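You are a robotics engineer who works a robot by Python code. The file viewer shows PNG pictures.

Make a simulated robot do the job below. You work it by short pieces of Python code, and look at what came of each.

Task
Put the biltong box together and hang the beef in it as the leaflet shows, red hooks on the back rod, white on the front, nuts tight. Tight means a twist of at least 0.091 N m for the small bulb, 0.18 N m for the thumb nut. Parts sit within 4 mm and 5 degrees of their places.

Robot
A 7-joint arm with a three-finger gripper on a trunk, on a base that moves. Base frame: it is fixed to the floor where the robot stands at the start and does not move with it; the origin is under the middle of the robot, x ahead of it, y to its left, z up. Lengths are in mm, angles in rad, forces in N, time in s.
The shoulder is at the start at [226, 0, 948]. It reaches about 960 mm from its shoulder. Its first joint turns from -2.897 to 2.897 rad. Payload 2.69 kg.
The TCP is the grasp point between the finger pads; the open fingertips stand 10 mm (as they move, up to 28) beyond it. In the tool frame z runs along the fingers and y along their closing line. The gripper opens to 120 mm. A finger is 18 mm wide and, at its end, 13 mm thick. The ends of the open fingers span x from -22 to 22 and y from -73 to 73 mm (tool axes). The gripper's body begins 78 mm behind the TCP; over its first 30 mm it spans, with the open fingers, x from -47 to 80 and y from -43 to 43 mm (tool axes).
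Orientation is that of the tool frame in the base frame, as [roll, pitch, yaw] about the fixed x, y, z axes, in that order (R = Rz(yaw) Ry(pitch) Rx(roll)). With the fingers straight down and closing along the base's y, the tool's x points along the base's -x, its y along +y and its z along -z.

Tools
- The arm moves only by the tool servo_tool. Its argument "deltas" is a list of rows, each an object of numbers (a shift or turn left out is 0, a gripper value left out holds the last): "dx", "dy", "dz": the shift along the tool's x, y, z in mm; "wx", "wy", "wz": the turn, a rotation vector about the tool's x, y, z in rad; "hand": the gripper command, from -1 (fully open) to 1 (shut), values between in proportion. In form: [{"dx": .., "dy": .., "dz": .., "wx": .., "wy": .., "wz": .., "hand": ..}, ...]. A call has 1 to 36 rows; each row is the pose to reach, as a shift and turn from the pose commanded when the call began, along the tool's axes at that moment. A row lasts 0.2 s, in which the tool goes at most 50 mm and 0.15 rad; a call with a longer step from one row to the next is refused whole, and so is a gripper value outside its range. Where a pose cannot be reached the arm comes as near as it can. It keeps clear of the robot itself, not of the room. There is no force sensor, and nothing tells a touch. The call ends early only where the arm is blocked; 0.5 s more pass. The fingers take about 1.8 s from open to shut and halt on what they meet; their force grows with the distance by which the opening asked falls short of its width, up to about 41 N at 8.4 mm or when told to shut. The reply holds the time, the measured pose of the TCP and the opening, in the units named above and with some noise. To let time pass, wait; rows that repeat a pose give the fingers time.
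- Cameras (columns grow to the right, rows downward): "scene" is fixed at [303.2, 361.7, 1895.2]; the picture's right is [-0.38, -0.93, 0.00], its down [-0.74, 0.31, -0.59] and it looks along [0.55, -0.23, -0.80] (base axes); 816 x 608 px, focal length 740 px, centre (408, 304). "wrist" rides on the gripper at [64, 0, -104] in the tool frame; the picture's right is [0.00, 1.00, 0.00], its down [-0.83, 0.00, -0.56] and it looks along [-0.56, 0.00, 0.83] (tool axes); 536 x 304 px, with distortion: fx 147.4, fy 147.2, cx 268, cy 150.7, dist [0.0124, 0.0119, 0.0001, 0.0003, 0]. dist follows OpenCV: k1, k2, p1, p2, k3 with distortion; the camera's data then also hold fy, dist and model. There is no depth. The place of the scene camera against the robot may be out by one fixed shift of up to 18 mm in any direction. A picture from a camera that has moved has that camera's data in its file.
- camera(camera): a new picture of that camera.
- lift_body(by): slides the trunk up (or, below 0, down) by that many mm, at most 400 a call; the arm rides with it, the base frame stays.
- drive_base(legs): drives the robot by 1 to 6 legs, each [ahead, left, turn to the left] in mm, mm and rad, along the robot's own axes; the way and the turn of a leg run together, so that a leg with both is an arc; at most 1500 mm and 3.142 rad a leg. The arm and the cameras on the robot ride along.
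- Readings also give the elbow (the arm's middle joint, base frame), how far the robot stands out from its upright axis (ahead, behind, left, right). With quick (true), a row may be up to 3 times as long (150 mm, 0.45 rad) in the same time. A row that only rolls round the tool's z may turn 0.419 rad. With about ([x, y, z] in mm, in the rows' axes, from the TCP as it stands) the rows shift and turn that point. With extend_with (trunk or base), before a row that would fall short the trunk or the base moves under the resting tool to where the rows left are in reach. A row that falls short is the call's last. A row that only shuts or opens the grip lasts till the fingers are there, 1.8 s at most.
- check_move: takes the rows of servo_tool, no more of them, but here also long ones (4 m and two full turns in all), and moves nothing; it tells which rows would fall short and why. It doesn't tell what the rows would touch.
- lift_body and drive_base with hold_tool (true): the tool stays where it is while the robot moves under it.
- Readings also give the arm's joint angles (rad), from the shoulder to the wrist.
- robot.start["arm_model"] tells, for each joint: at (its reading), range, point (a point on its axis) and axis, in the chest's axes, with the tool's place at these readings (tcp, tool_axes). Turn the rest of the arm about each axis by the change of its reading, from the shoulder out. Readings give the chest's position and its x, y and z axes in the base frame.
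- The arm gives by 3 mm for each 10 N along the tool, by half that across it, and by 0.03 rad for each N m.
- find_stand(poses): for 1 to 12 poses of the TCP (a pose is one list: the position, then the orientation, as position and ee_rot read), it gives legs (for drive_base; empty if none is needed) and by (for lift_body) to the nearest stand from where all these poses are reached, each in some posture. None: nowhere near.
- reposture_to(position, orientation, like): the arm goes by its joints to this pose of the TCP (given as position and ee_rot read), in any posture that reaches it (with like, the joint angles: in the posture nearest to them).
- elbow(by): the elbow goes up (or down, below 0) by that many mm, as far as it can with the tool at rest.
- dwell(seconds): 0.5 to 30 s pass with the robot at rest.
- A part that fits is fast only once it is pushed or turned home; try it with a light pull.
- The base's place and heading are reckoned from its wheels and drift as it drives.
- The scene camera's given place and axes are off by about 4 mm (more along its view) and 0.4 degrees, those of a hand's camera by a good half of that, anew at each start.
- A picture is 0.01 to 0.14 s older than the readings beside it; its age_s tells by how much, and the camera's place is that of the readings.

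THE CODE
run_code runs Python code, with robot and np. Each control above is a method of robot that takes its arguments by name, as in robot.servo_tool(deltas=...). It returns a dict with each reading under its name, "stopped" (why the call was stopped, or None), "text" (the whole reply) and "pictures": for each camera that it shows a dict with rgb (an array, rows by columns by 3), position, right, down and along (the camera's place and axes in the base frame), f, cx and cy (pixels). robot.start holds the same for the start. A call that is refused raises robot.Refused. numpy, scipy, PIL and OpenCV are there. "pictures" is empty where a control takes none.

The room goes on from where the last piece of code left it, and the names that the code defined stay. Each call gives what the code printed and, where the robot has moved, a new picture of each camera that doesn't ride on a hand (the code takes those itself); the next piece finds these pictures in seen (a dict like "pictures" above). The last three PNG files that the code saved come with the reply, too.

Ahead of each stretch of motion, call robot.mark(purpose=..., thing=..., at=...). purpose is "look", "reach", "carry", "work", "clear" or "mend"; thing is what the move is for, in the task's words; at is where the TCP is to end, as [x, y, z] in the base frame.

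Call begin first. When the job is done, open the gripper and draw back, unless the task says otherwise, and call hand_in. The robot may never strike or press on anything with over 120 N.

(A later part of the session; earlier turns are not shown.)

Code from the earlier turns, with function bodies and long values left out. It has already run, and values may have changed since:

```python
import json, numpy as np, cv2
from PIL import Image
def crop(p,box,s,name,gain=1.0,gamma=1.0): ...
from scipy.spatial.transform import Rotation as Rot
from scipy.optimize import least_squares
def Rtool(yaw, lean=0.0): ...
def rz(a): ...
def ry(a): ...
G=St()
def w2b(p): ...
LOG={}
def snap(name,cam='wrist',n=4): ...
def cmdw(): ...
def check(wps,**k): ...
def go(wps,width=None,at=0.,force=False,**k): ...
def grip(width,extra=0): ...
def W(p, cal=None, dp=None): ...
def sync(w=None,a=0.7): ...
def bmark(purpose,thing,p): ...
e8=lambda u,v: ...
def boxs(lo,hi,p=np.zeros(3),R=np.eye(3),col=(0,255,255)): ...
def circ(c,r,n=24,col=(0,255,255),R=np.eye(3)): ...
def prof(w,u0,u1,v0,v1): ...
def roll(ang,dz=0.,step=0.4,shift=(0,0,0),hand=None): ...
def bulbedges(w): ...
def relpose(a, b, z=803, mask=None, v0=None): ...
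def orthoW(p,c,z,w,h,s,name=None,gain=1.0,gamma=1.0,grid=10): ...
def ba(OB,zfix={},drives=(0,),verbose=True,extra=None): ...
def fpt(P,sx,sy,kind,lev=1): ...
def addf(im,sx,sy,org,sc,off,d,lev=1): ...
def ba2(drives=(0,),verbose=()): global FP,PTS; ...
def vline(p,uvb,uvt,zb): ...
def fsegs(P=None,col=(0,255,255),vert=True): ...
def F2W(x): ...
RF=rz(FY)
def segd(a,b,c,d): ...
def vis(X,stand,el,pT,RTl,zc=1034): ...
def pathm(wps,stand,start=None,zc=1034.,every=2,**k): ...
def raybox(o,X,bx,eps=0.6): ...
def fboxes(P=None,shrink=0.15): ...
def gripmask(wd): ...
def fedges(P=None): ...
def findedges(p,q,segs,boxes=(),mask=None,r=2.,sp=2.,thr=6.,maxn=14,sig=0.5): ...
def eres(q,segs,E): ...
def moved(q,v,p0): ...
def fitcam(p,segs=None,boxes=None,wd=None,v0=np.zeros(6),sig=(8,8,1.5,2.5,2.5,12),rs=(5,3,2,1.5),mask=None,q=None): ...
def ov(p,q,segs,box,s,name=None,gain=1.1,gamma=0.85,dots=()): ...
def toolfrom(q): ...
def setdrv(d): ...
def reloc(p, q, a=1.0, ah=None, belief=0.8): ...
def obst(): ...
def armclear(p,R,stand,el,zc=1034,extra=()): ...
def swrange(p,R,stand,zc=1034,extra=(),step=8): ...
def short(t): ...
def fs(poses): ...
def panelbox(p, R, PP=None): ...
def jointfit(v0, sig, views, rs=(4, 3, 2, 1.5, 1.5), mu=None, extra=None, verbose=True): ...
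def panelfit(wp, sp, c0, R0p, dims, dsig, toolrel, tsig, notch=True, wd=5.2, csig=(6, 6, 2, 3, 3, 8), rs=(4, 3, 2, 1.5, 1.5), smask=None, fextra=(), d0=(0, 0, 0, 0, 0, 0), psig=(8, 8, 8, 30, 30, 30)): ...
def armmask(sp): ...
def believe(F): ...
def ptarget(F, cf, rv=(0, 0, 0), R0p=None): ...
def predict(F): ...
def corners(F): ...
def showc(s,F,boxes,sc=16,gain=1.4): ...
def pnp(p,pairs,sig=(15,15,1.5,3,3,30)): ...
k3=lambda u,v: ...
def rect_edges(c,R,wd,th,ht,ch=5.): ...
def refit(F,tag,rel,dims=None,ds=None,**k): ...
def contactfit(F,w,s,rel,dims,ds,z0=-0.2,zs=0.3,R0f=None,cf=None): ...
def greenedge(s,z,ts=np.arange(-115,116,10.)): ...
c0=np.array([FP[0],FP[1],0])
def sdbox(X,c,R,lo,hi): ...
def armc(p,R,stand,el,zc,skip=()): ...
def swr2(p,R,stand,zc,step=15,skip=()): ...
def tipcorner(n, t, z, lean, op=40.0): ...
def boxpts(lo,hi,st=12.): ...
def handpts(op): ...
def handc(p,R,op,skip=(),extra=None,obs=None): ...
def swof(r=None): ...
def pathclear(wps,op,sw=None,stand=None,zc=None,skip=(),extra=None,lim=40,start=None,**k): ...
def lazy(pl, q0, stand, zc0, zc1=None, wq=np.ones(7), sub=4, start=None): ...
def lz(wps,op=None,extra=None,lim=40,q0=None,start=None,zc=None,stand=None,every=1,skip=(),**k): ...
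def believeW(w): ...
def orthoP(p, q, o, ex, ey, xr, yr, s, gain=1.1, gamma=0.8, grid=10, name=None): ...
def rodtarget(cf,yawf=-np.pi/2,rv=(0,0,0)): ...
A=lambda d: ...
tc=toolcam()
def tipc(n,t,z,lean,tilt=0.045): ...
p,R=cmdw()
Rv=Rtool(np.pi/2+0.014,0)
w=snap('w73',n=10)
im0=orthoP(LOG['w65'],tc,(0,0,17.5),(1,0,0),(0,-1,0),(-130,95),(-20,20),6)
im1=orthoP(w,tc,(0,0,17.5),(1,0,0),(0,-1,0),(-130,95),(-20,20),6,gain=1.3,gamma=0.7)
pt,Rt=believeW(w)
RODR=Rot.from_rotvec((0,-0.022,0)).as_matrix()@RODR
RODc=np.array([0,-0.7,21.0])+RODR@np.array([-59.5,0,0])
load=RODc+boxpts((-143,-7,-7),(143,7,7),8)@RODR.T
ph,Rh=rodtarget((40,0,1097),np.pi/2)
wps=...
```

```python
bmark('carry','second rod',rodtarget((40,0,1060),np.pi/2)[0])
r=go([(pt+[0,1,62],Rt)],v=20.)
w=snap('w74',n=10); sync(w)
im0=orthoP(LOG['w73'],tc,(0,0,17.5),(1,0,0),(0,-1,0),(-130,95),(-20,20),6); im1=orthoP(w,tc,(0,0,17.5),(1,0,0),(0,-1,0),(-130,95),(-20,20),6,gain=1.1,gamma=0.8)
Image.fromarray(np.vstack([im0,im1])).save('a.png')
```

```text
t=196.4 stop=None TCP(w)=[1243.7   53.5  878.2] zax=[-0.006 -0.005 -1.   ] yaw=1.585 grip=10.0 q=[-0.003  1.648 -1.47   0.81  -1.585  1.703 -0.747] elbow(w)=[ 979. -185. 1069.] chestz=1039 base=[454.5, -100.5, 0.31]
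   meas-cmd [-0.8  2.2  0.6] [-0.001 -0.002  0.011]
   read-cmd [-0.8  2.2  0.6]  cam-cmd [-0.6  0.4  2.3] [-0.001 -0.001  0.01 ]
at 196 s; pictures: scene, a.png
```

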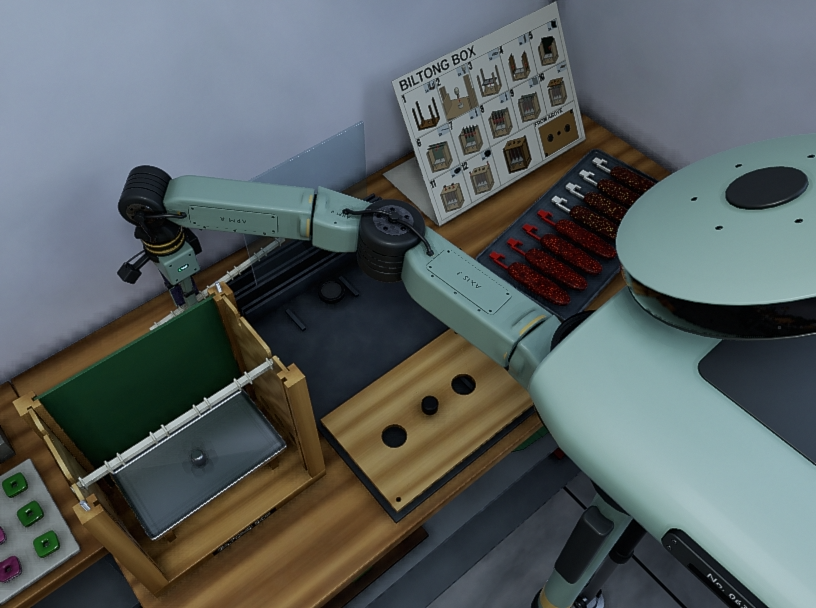

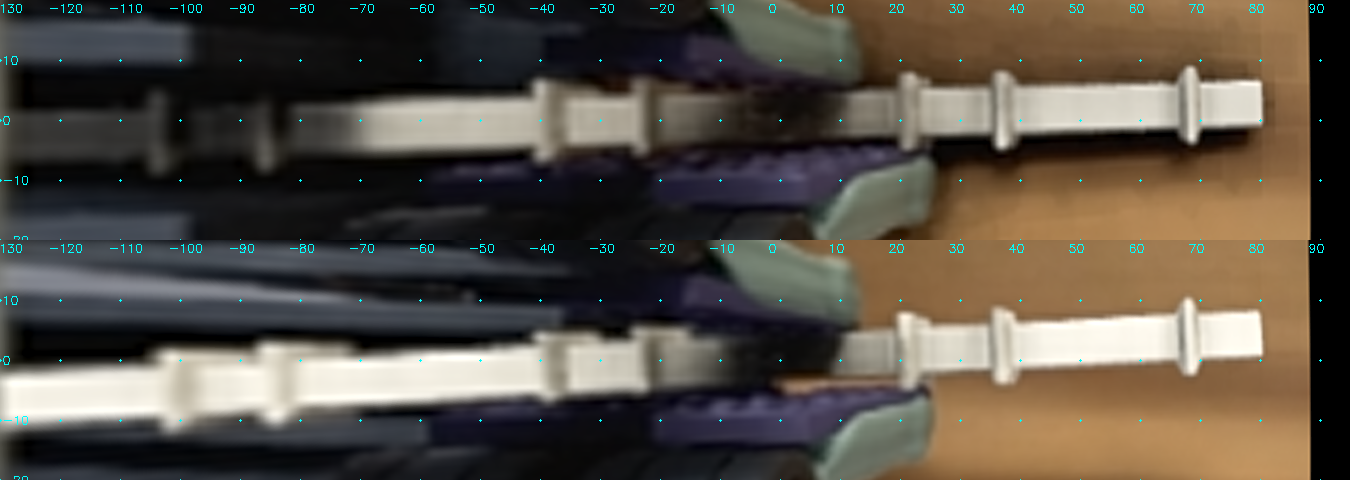

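```python
RODR=Rot.from_rotvec((0,-0.015,0)).as_matrix()@Rot.from_rotvec((0,0,-0.049)).as_matrix()@np.diag([1.,-1,-1])
RODc=np.array([0,-0.5,21.3])+RODR@np.array([-60.5,0,0])
ph,Rh=rodtarget((40,0,1098),np.pi/2); print(ph)
wps=[((1252,70,1000),ry(-0.15)@Rt),((1235,80,1135),ry(-0.5)@Rt),((1140,90,1165),ry(-0.58)@Rt),((1030,130,1158),ry(-0.5)@Rh),(ph+[-2,-35,13],ry(-0.14)@Rh),(ph,Rh,0.6)]
r=go(wps)
w=snap('w75',n=10); s=snap('s75','scene',16); sync(w)
pt,Rt=toolfrom(W(w)); print(pt); rc=pt+Rt@RODc; print(RF.T@(rc-c0),Rot.from_matrix(RF.T@Rt@RODR@rz(-np.pi/2)).as_rotvec())
zt=rc[2]+4
im0=orthoP(LOG['w74'],tc,(0,0,17.5),(1,0,0),(0,-1,0),(-130,95),(-20,20),6); im1=orthoP(w,tc,(0,0,17.5),(1,0,0),(0,-1,0),(-130,95),(-20,20),6)
im2=orthoP(s,W(s),F2W((0,0,zt)),-RF[:,1],RF[:,0],(-160,-47.5),(15,65),6); im3=orthoP(s,W(s),F2W((0,0,zt)),-RF[:,1],RF[:,0],(47.5,160),(15,65),6)
Image.fromarray(np.vstack([im0,im1,np.hstack([im2,im3])])).save('a.png'); crop(w,(0,0,536,304),2.6,'b.png',1.1,0.9)
```

```text
[1004.263  254.216 1119.298]
t=200.4 stop=None TCP(w)=[1002.4  254.5 1117.9] zax=[ 0.004  0.013 -1.   ] yaw=1.510 grip=10.0 q=[-0.443  1.998 -1.353  0.796 -1.395  2.005 -0.164] elbow(w)=[ 898.  -54. 1192.] chestz=1036 base=[454.4, -100.5, 0.31]
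   meas-cmd [-1.9  0.3 -1.4] [-0.002 -0.003  0.001]
   read-cmd [-1.9  0.3 -1.4]  cam-cmd [-1.8 -0.6 -1.2] [-0.004 -0.003 -0.   ]
[1002.443  253.592 1118.1  ]
[  38.229   -0.735 1097.051] [-0.004 -0.003 -0.   ]
at 200 s; pictures: scene, a.png, b.png
```

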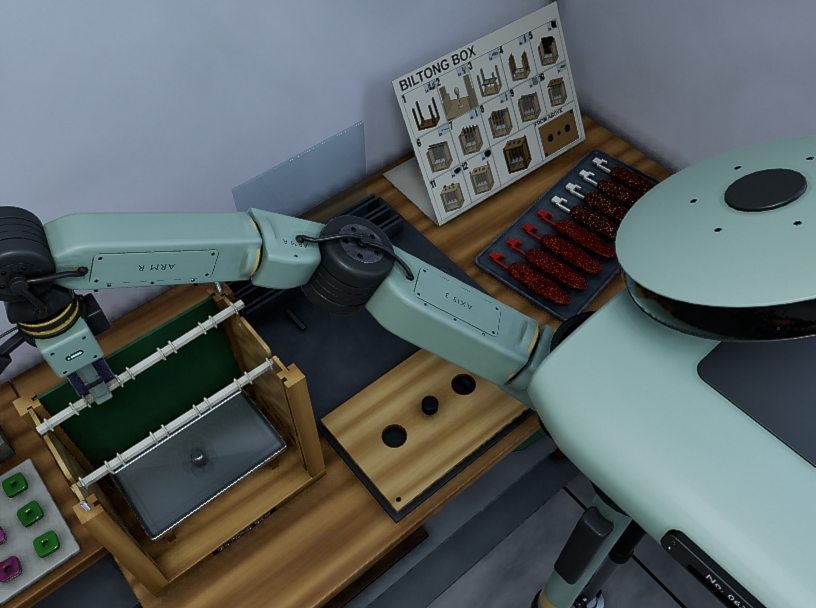

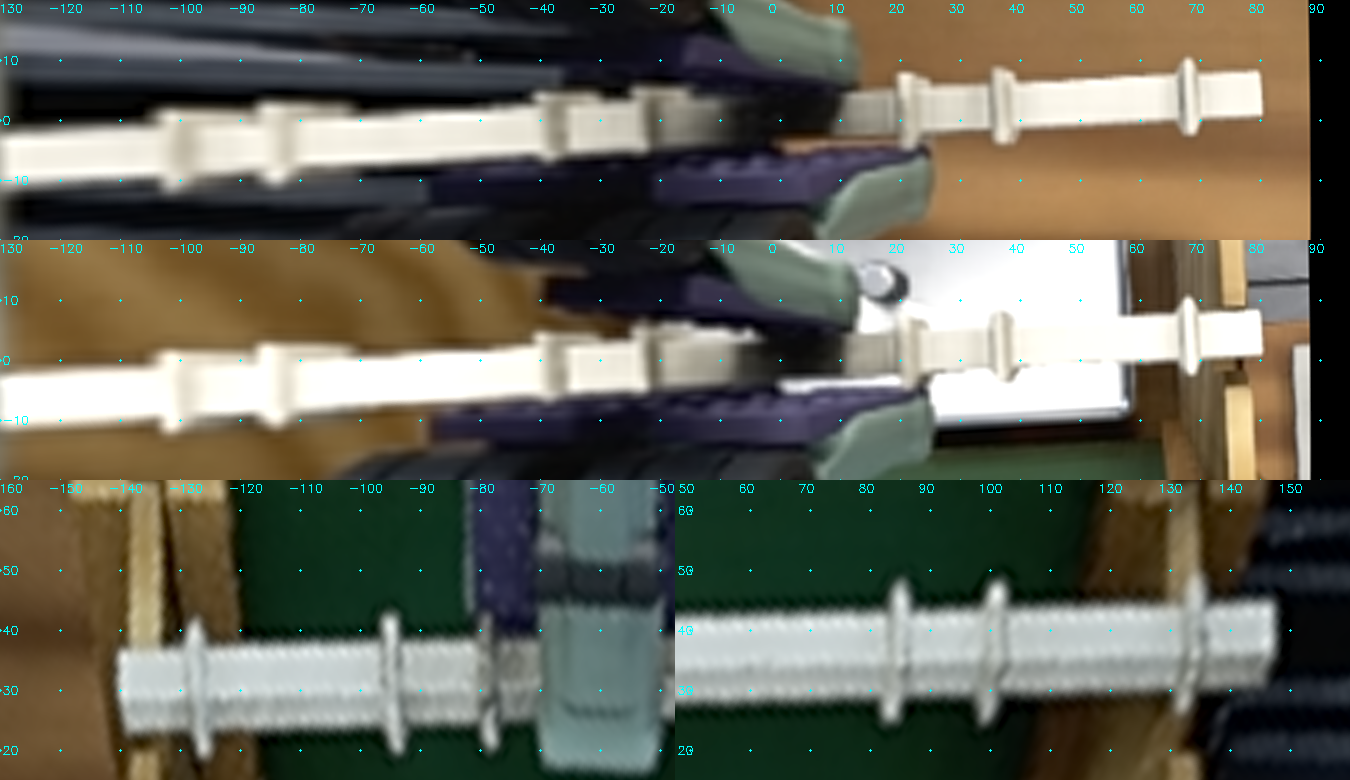

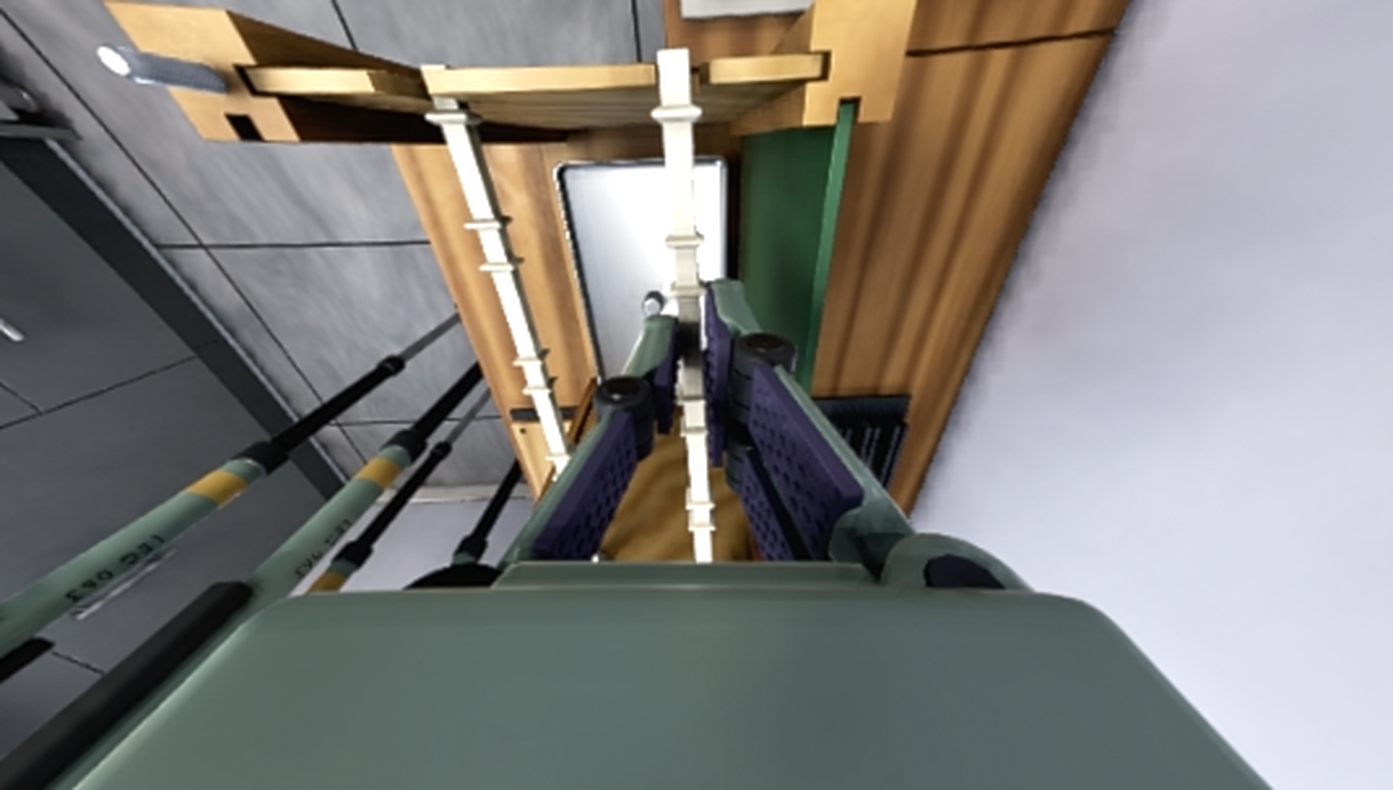

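```python
w=LOG['w75']; s=LOG['s75']; v,qw=fitcam(w,boxes=fboxes()+G.inst,wd=10,sig=(3,3,2,4,4,6),rs=(3,2,1.5)); qs=W(s)
pt,Rt=toolfrom(qw); print(pt)
def onplane(q,X,o,nrm):
    d=X-q['position']; return q['position']+d*((o-q['position'])@nrm/(d@nrm))[:,None]
def rodfit(pt,Rt,qw,qs,zt,wx,wxa,wy,sc,c_init):
    def res(v):
        c=F2W(v[:3]); d=RF@np.array([v[3],1,v[4]]); up=np.array([0,0,1.])
        A_=(onplane(qw,c+np.outer(wx,d)+5.5*up,pt+17.5*Rt[:,2],Rt[:,2])-pt)@Rt
        B_=(onplane(qw,c+np.outer([x for x,_,_ in wy],d)+4*up,pt+17.5*Rt[:,2],Rt[:,2])-pt)@Rt
        C_=(onplane(qs,c+np.outer([x for x,_,_ in sc],d)+4*up,np.array([0,0,zt]),up)-c0)@RF
        by=np.polyval(np.polyfit([x for _,x,_ in wy],[y for _,_,y in wy],1),B_[:,0])
        return np.r_[(A_[:,0]-wxa)/0.7,(-B_[:,1]-by)/0.5,(C_[:,0]+0.7-[n for _,_,n in sc])/0.7,(C_[:,1]-[t for _,t,_ in sc])/0.7]
    r=least_squares(res,np.r_[c_init,0,0]); print(r.x.round(3),r.fun.round(1)); return r.x
x=rodfit(pt,Rt,qw,qs,zt,np.array([131,98,82,38,22,-22,-38]),np.array([68.3,37.3,21.7,-22.3,-38.7,-84.5,-101.5]),[(140,80,4.4),(-60,-130,-6.2)],[(131,127.5,33.1),(98,95,34),(-82,-85,39.2),(-98,-101,39.7),(-131,-134.2,40.8)],(38,0,1097))
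print('left',x[0]+137*x[3],x[2]+137*x[4],'right',x[0]-137*x[3],x[2]-137*x[4])
orthoP(w,qw,F2W((0,0,1083.7)),RF[:,0],RF[:,1],(-105,105),(115,150),6.5,name='a.png')
```

```text
fit [-0.42 -0.2  -0.17  0.86  0.87  4.05] n 161 med 0.15 sd [0.47 0.15 0.22 0.91 2.63 0.6 ]
[1002.181  253.465 1117.878]
[  38.554   -2.603 1093.588   -0.006   -0.034] [ 0.2 -0.7 -0.7 -0.4 -0.2 -0.2 -0.2 -0.7 -0.3 -0.6 -0.4 -0.  -0.  -0.1  0.2  0.   0.7  0.6  0.5]
left 37.78658438672312 1088.969163331264 right 39.32165689498882 1098.2059811626677
at 200 s; pictures: a.png
```

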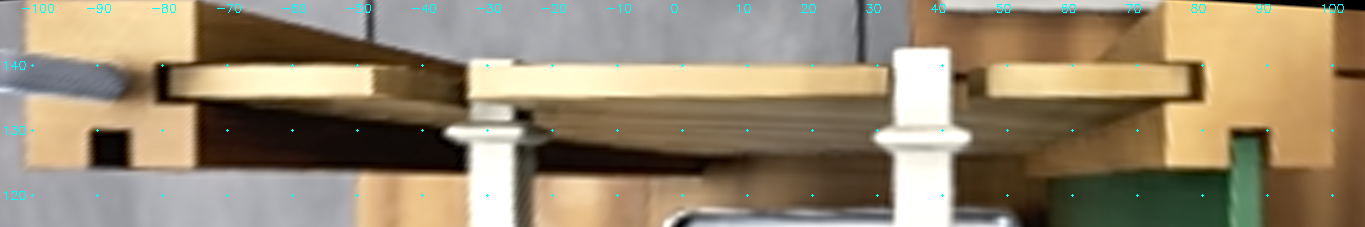

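```python
G.cmd=(w2b(pt),G.Rw.T@Rt)
d=RF@np.array([x[3],1,x[4]]); d/=np.linalg.norm(d); yy=np.cross([0,0,1.],d); yy/=np.linalg.norm(yy)
RODR=Rt.T@np.stack([d,yy,np.cross(d,yy)],1); RODc=Rt.T@(F2W(x[:3])-pt); print(RODc)
a=rodtarget((39.6,0,1091.5),np.pi/2); b=rodtarget((39.6,0,1077),np.pi/2)
r=go([a,b],v=5.,w=0.02,blend=2)
w=snap('w76',n=10); s=snap('s76','scene',16); v,qw=fitcam(w,boxes=fboxes()+G.inst,wd=10,sig=(3,3,2,4,4,6),rs=(3,2,1.5)); pt2,Rt2=toolfrom(qw); print(pt2-cmdw()[0],pt2)
zt=1081
im2=orthoP(s,W(s),F2W((0,0,zt)),-RF[:,1],RF[:,0],(-160,-100),(15,65),11); im3=orthoP(s,W(s),F2W((0,0,zt)),-RF[:,1],RF[:,0],(100,160),(15,65),11)
Image.fromarray(np.hstack([im2,im3])).save('a.png')
```

```text
[-62.195   2.895  23.564]
t=202.1 stop=None TCP(w)=[1004.   256.2 1103.9] zax=[ 0.002  0.051 -0.999] yaw=1.505 grip=10.0 q=[-0.389  1.969 -1.33   0.888 -1.384  1.948 -0.117] elbow(w)=[ 912.  -69. 1187.] chestz=1036 base=[454.4, -100.5, 0.31]
   meas-cmd [0.4 1.  0.5] [ 0.006  0.002 -0.002]
fit [-0.68  0.61 -0.78 -0.08  2.17  2.95] n 172 med 0.19 sd [0.43 0.16 0.22 1.15 2.51 0.56]
[0.244 0.224 0.388] [1003.841  255.42  1103.754]
at 202 s; pictures: scene, a.png
```

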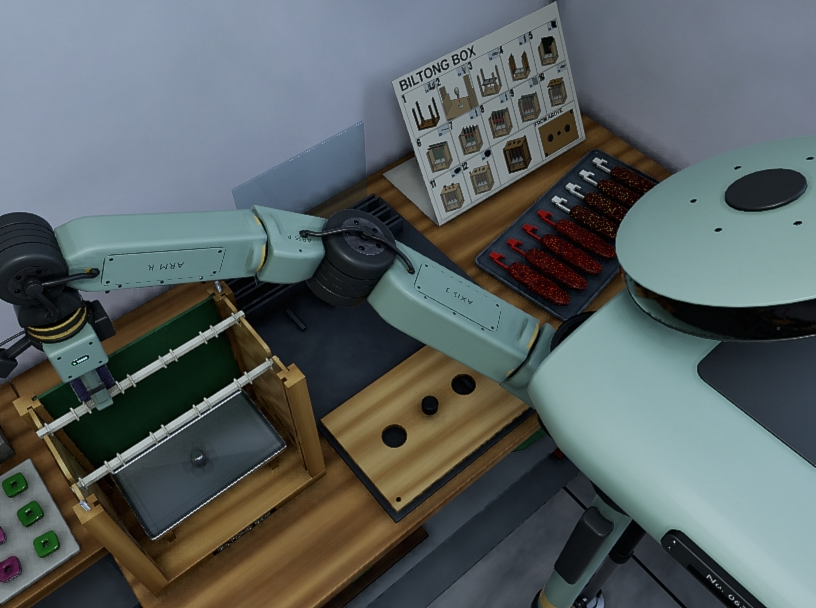

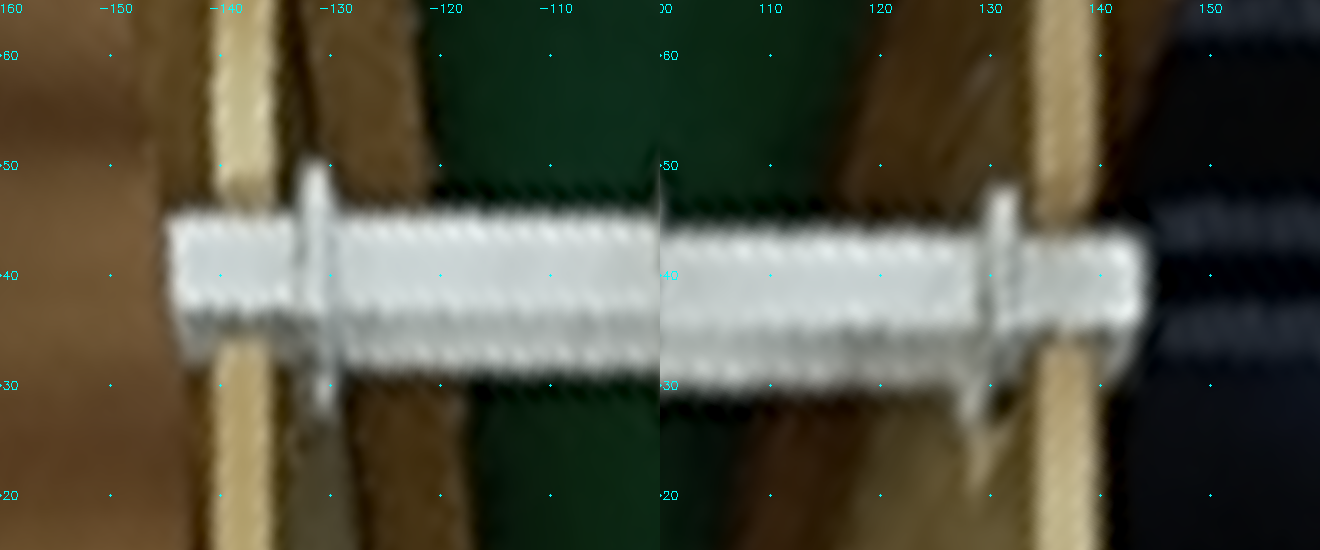

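```python
p,R=rodtarget((39.6,0,1059.3),np.pi/2,(-0.005,0,0))
r=go([(p,R)],v=6.)
bmark('clear','second rod',cmdw()[0]); grip(24)
s=snap('s77','scene',16); w=snap('w77',n=8); v,qw=fitcam(w,boxes=fboxes()+G.inst,wd=24,sig=(3,3,2,4,4,6),rs=(3,2,1.5))
im2=orthoP(s,W(s),F2W((0,0,1063)),-RF[:,1],RF[:,0],(-160,-100),(-60,65),8); im3=orthoP(s,W(s),F2W((0,0,1063)),-RF[:,1],RF[:,0],(100,160),(-60,65),8)
Image.fromarray(np.hstack([im2,im3])).save('a.png')
orthoP(w,qw,F2W((0,0,1063)),RF[:,0],RF[:,1],(-70,70),(0,150),7,name='b.png')
```

```text
t=203.6 stop=None TCP(w)=[1004.7  256.  1085.9] zax=[ 0.003  0.043 -0.999] yaw=1.505 grip=10.0 q=[-0.367  1.944 -1.335  0.942 -1.384  1.929 -0.094] elbow(w)=[ 916.  -71. 1175.] chestz=1036 base=[454.4, -100.5, 0.31]
   meas-cmd [1.1 0.6 0.5] [ 0.003  0.    -0.002]
t=204.4 stop=None TCP(w)=[1004.8  256.1 1085.8] zax=[ 0.001  0.042 -0.999] yaw=1.506 grip=23.5 q=[-0.367  1.944 -1.335  0.942 -1.384  1.929 -0.094] elbow(w)=[ 916.  -71. 1175.] chestz=1036 base=[454.5, -100.5, 0.31]
fit [-0.18  0.04 -0.75  0.67 -0.58  3.64] n 174 med 0.21 sd [0.35 0.12 0.2  0.93 2.27 0.49]
at 204 s; pictures: scene, a.png, b.png
```

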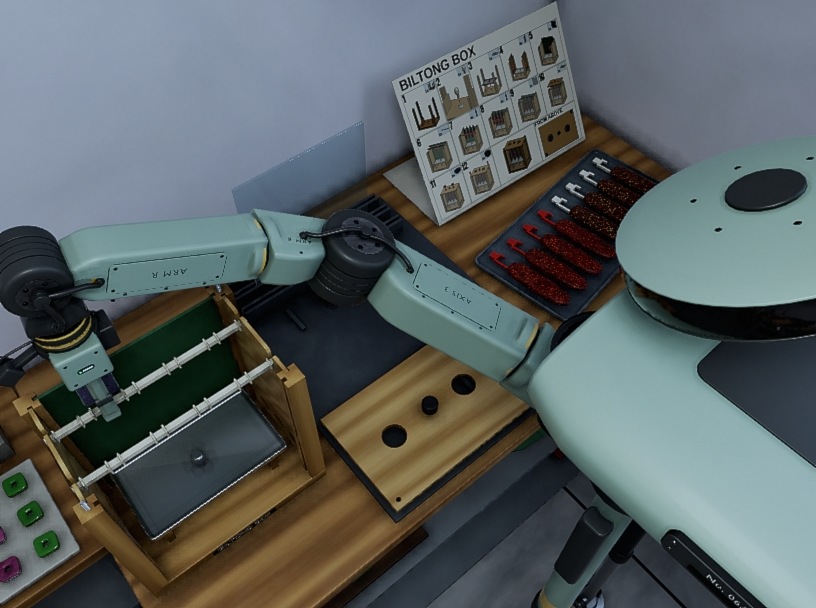

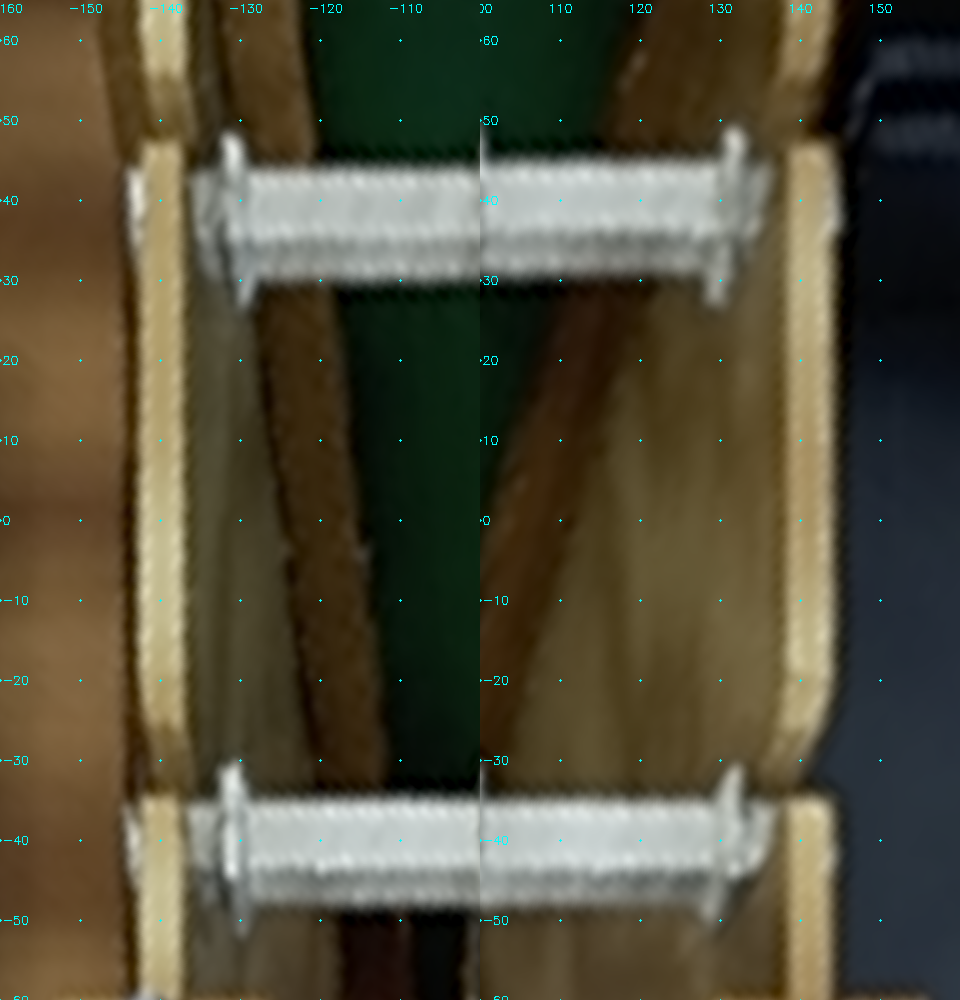

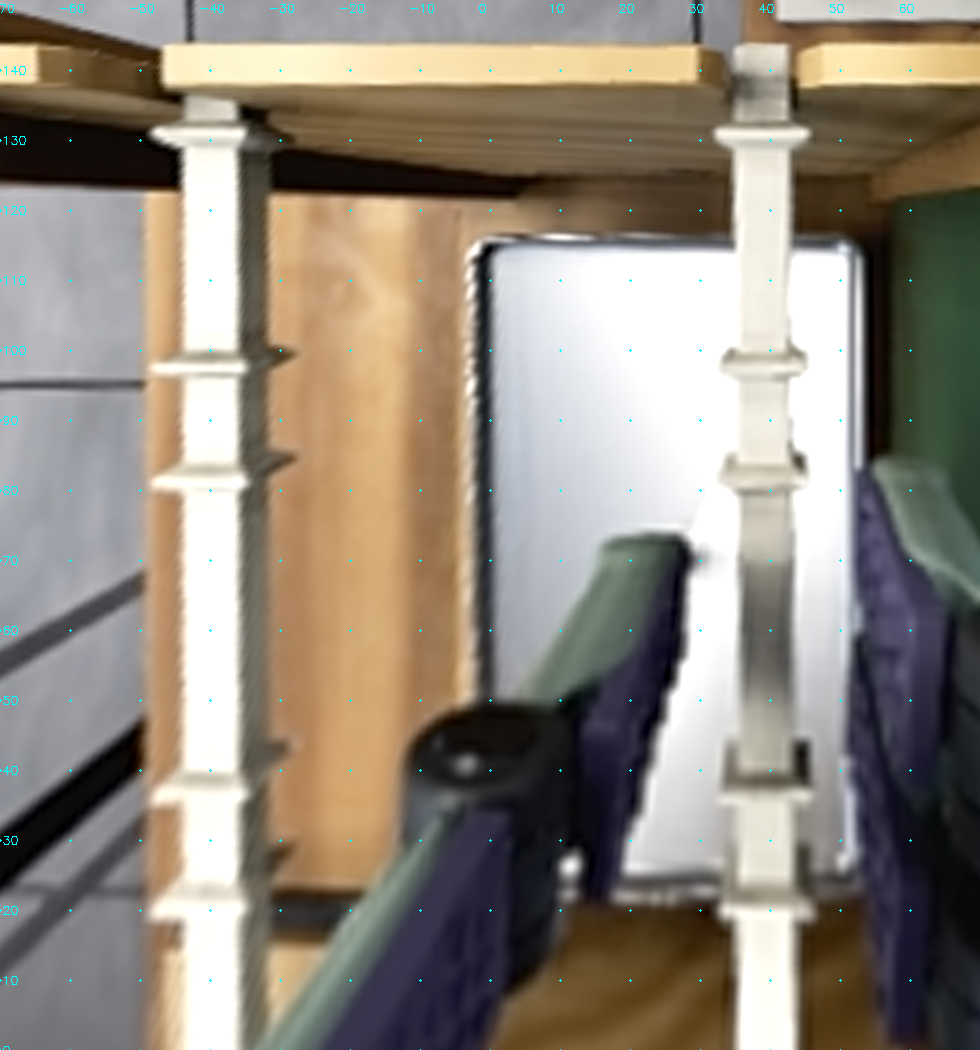

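```python
ims=[orthoW(LOG[k],(1000,-530),794,200,90,7,gain=1.1,gamma=0.8,grid=10) for k in ('w3','w62')]
Image.fromarray(np.vstack(ims)).save('a.png')
crop(LOG['w48'],(0,0,536,304),2.6,'b.png',1.0,0.9)
crop(LOG['s77'],(385,0,595,225),6,'c.png',1.4,0.8)
```

```text
at 204 s; pictures: a.png, b.png, c.png
```

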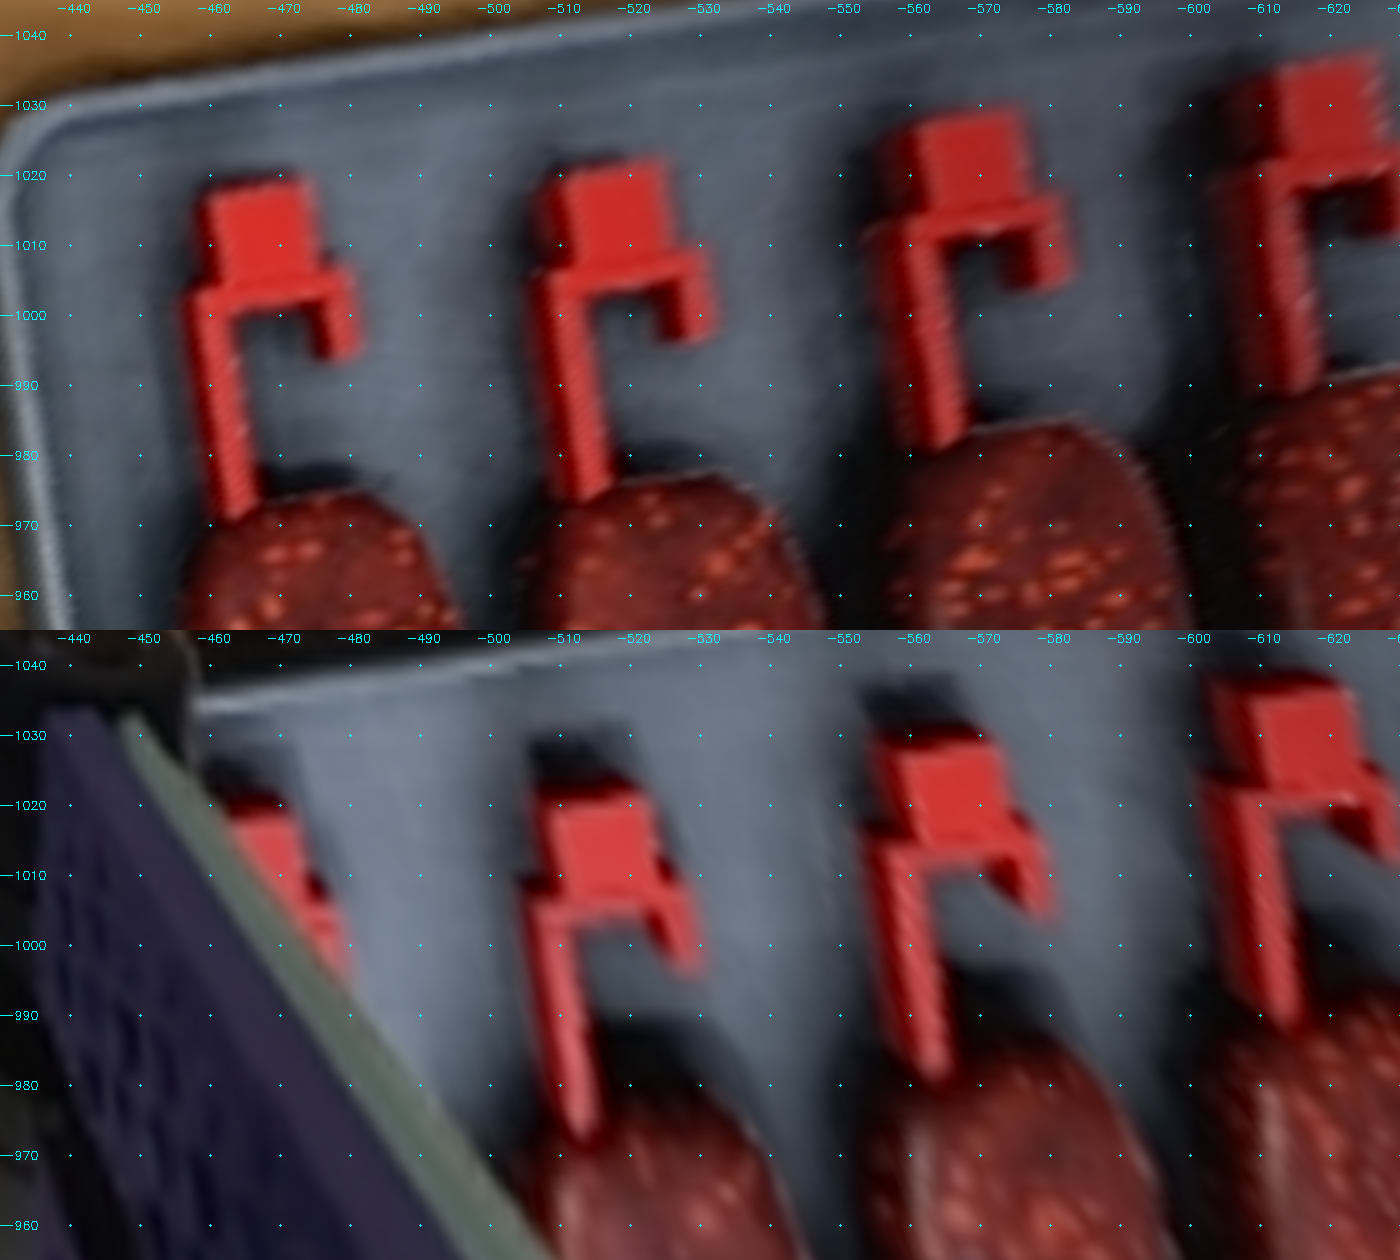

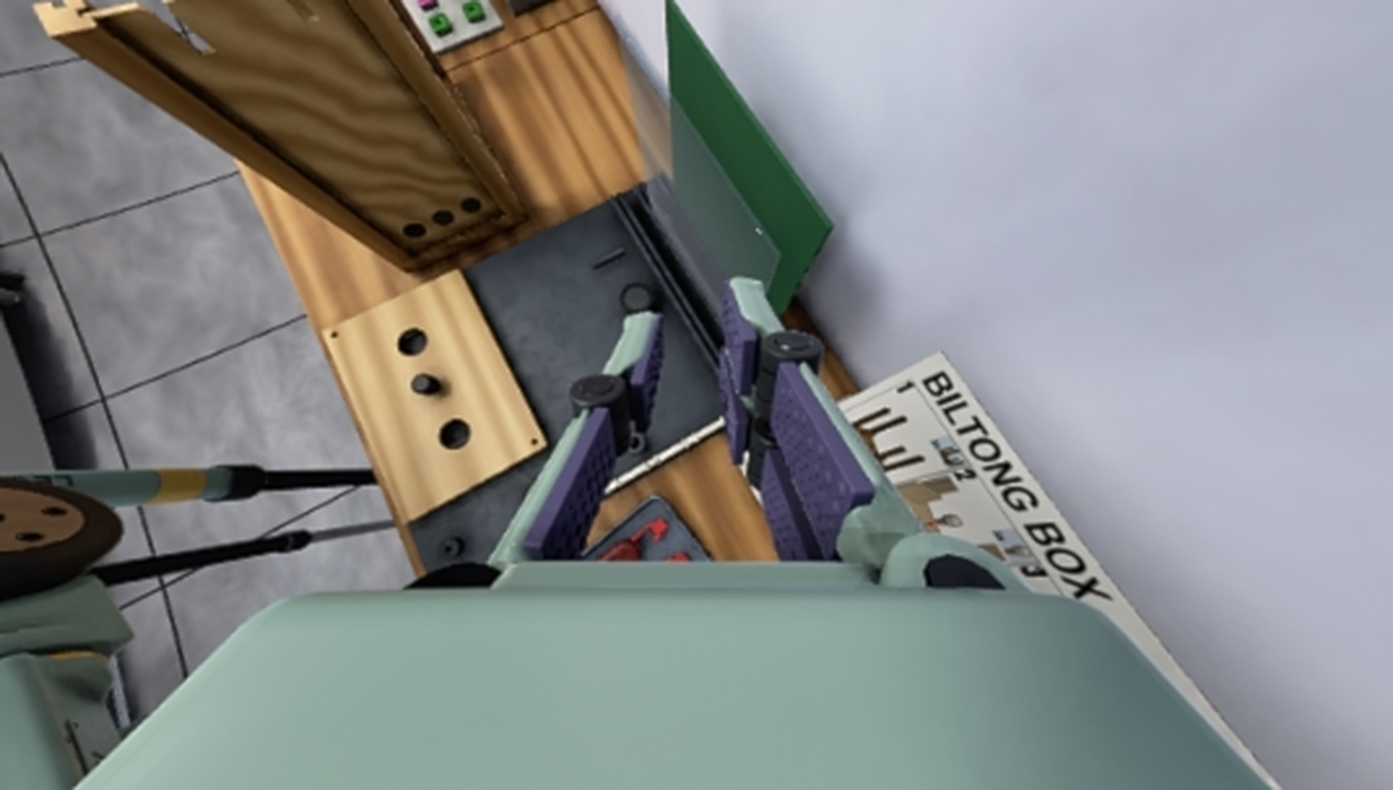

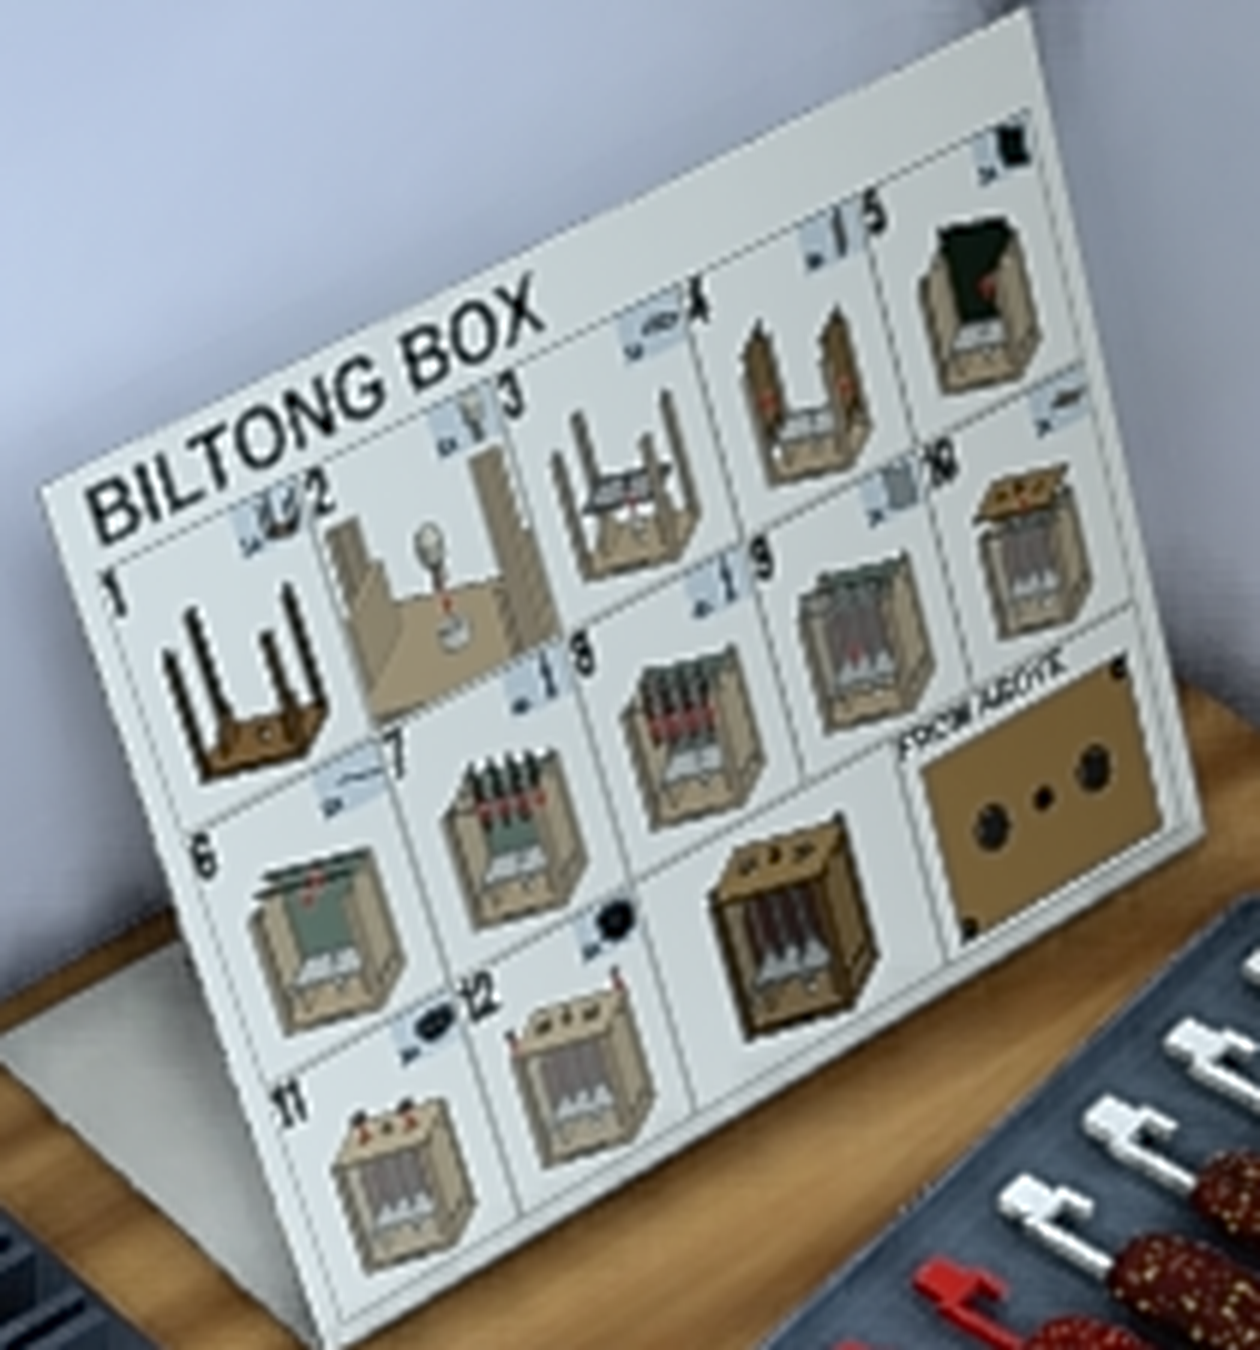

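```python
print(G.last['text'])
p,R=cmdw()
def standup(h,yaw,th,L=158.):
    u=np.array([np.cos(yaw),np.sin(yaw),0]); return np.array(h)+u*L*(np.cos(th)-1)+[0,0,L*np.sin(th)]
for h in ((1004,-468,817),(1022,-620,817)):
    Rb0=Rtool(0.12,0)
    wps=[(p+[0,0,45],R),((990,100,1140),Rtool(1.4,0.3)),((1000,-200,1100),Rtool(0.7,0.2)),((h[0],h[1]+20,920),Rb0),(h,Rb0)]+[(standup(h,0.12,A(t)),Rb0) for t in (25,50,75)]
    O=lz(wps,every=3); print([x[4].round(2) for x in O[-1:]]); print(check(wps))
```

```text
time_s: 204.4
position: [894.4, 541.9, 1085.8]
ee_rot: [-3.14, -0.042, 1.798]
grip_width: 23.5
joint angles: [-0.367, 1.944, -1.335, 0.942, -1.384, 1.929, -0.094]
elbow: [903.0, 203.0, 1174.6]
joints allow a turn about the tool's z of: [3.142, -2.793]
trunk travel left (down, up): [-613.0, 0.0]
robot x, y, heading: [454.5, -100.5, 0.31]
stands out: [662.0, 306.0, 561.0, 306.0]
chest position: [573.1, -65.0, 1035.9]
chest axes: [[0.9517, 0.3071, 0.0], [-0.3071, 0.9517, 0.0], [0.0, 0.0, 1.0]]
u1.26 [1000.  215. 1133.] sw93 el[ 932. -120. 1194.] m0.07 q7=-0.0 
u2.00 [ 991.   99. 1139.] sw100 el[ 960. -269. 1166.] m0.18 q7=0.2 
u2.39 [ 994.  -17. 1124.] sw102 el[ 939. -370. 1149.] m0.13 q7=0.4 
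u2.77 [ 998. -132. 1109.] sw107 el[ 892. -456. 1126.] m0.05 q7=0.5 
u3.16 [1001. -240. 1071.] sw111 el[ 834. -520. 1086.] m-0.02 q7=0.5 
u3.54 [1002. -335. 1002.] sw113 el[ 774. -558. 1032.] m-0.06 q7=0.5 
u3.92 [1004. -429.  934.] sw114 el[ 721. -575.  991.] m-0.06 q7=0.4 
u4.99 [1003. -467.  827.] sw114 el[ 682. -570.  932.] m0.05 q7=0.3 
u6.85 [ 954. -474.  930.] sw115 el[ 662. -584.  981.] m-0.09 q7=0.4 
u8.00 [ 888. -482.  970.] sw118 el[ 615. -587.  992.] m-0.18 q7=0.4 
[array([ 1.7 ,  1.39, -0.95,  2.16, -1.36,  2.19,  0.37])]
(30, 'every row is in reach')
u1.26 [1000.  214. 1133.] sw93 el[ 933. -122. 1193.] m0.07 q7=-0.0 
u2.01 [ 991.   97. 1139.] sw100 el[ 960. -271. 1165.] m0.17 q7=0.2 
u2.40 [ 994.  -21. 1124.] sw103 el[ 938. -373. 1148.] m0.12 q7=0.4 
u2.79 [ 998. -138. 1108.] sw107 el[ 889. -459. 1124.] m0.04 q7=0.5 
u3.13 [1003. -251. 1077.] sw112 el[ 830. -523. 1085.] m-0.04 q7=0.5 
u3.40 [1009. -359. 1029.] sw117 el[ 771. -560. 1037.] m-0.10 q7=0.3 
u3.67 [1015. -466.  980.] sw118 el[ 723. -575. 1006.] m-0.11 q7=0.2 
u3.94 [1021. -574.  932.] sw116 el[ 699. -580.  996.] m-0.06 q7=-0.0 
u4.92 [1022. -618.  829.] sw116 el[ 682. -575.  949.] m0.08 q7=-0.1 
u6.84 [ 972. -626.  929.] sw117 el[ 656. -587.  994.] m-0.07 q7=-0.1 
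u8.00 [ 906. -634.  970.] sw119 el[ 608. -589. 1005.] m-0.16 q7=-0.2 
[array([ 1.72,  1.43, -0.99,  1.73, -1.63,  2.17, -0.15])]
(33, 'every row is in reach')
at 204 s; pictures: scene
```

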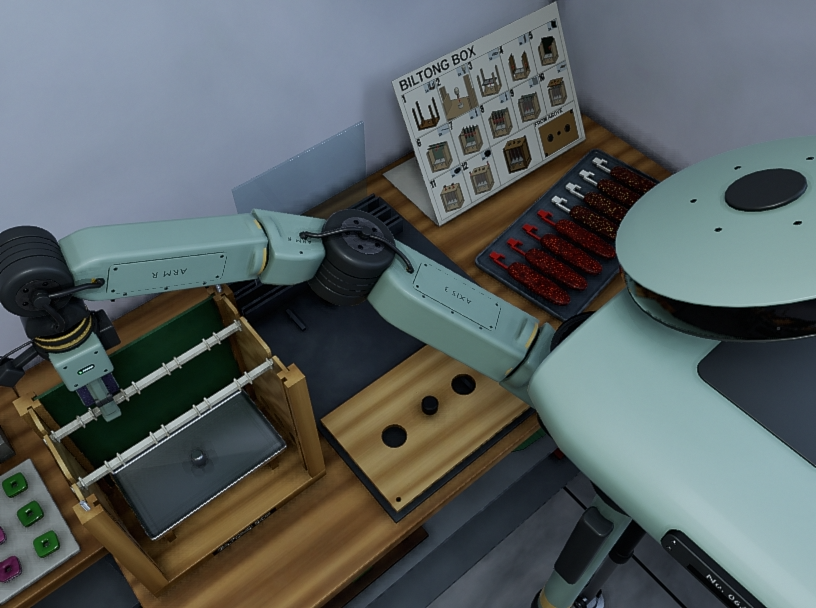

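```python
Rb0=Rtool(0.12,0); h=np.array([1003.2,-468.5,817.])
bmark('reach','first red-hook beef',h)
wps=[(p+[0,0,46],ry(-0.06)@R@ry(0.05)),((988,110,1142),ry(-0.1)@Rtool(1.4,0.3)),((995,-190,1100),Rtool(0.7,0.25)),((h[0],h[1]+25,925),Rtool(0.15,0.03)),(h+[0,0,26],Rb0)]
r=go(wps,width=32,at=1.5)
w=snap('w78',n=14); s=snap('s78','scene',8); sync(w); print(toolfrom(W(w))[0])
crop(w,(0,0,536,304),2.6,'a.png',1.2,0.8)
orthoW(w,(995,-490),794,110,90,10,'b.png',gain=1.2,gamma=0.8,grid=10)
```

```text
t=209.6 stop=None TCP(w)=[1004.6 -466.9  841.4] zax=[ 0.001  0.006 -1.   ] yaw=0.121 grip=31.4 q=[ 1.573  1.621 -1.494  1.99  -1.489  1.618  0.319] elbow(w)=[ 664. -590. 1057.] chestz=1035 base=[454.5, -100.5, 0.31]
   meas-cmd [ 1.4  1.6 -1.6] [ 0.006 -0.001  0.001]
   read-cmd [ 1.4  1.6 -1.6]  cam-cmd [-0.5  0.7 -2.4] [0.006 0.003 0.   ]
[1002.748 -467.849  840.617]
at 210 s; pictures: scene, a.png, b.png
```

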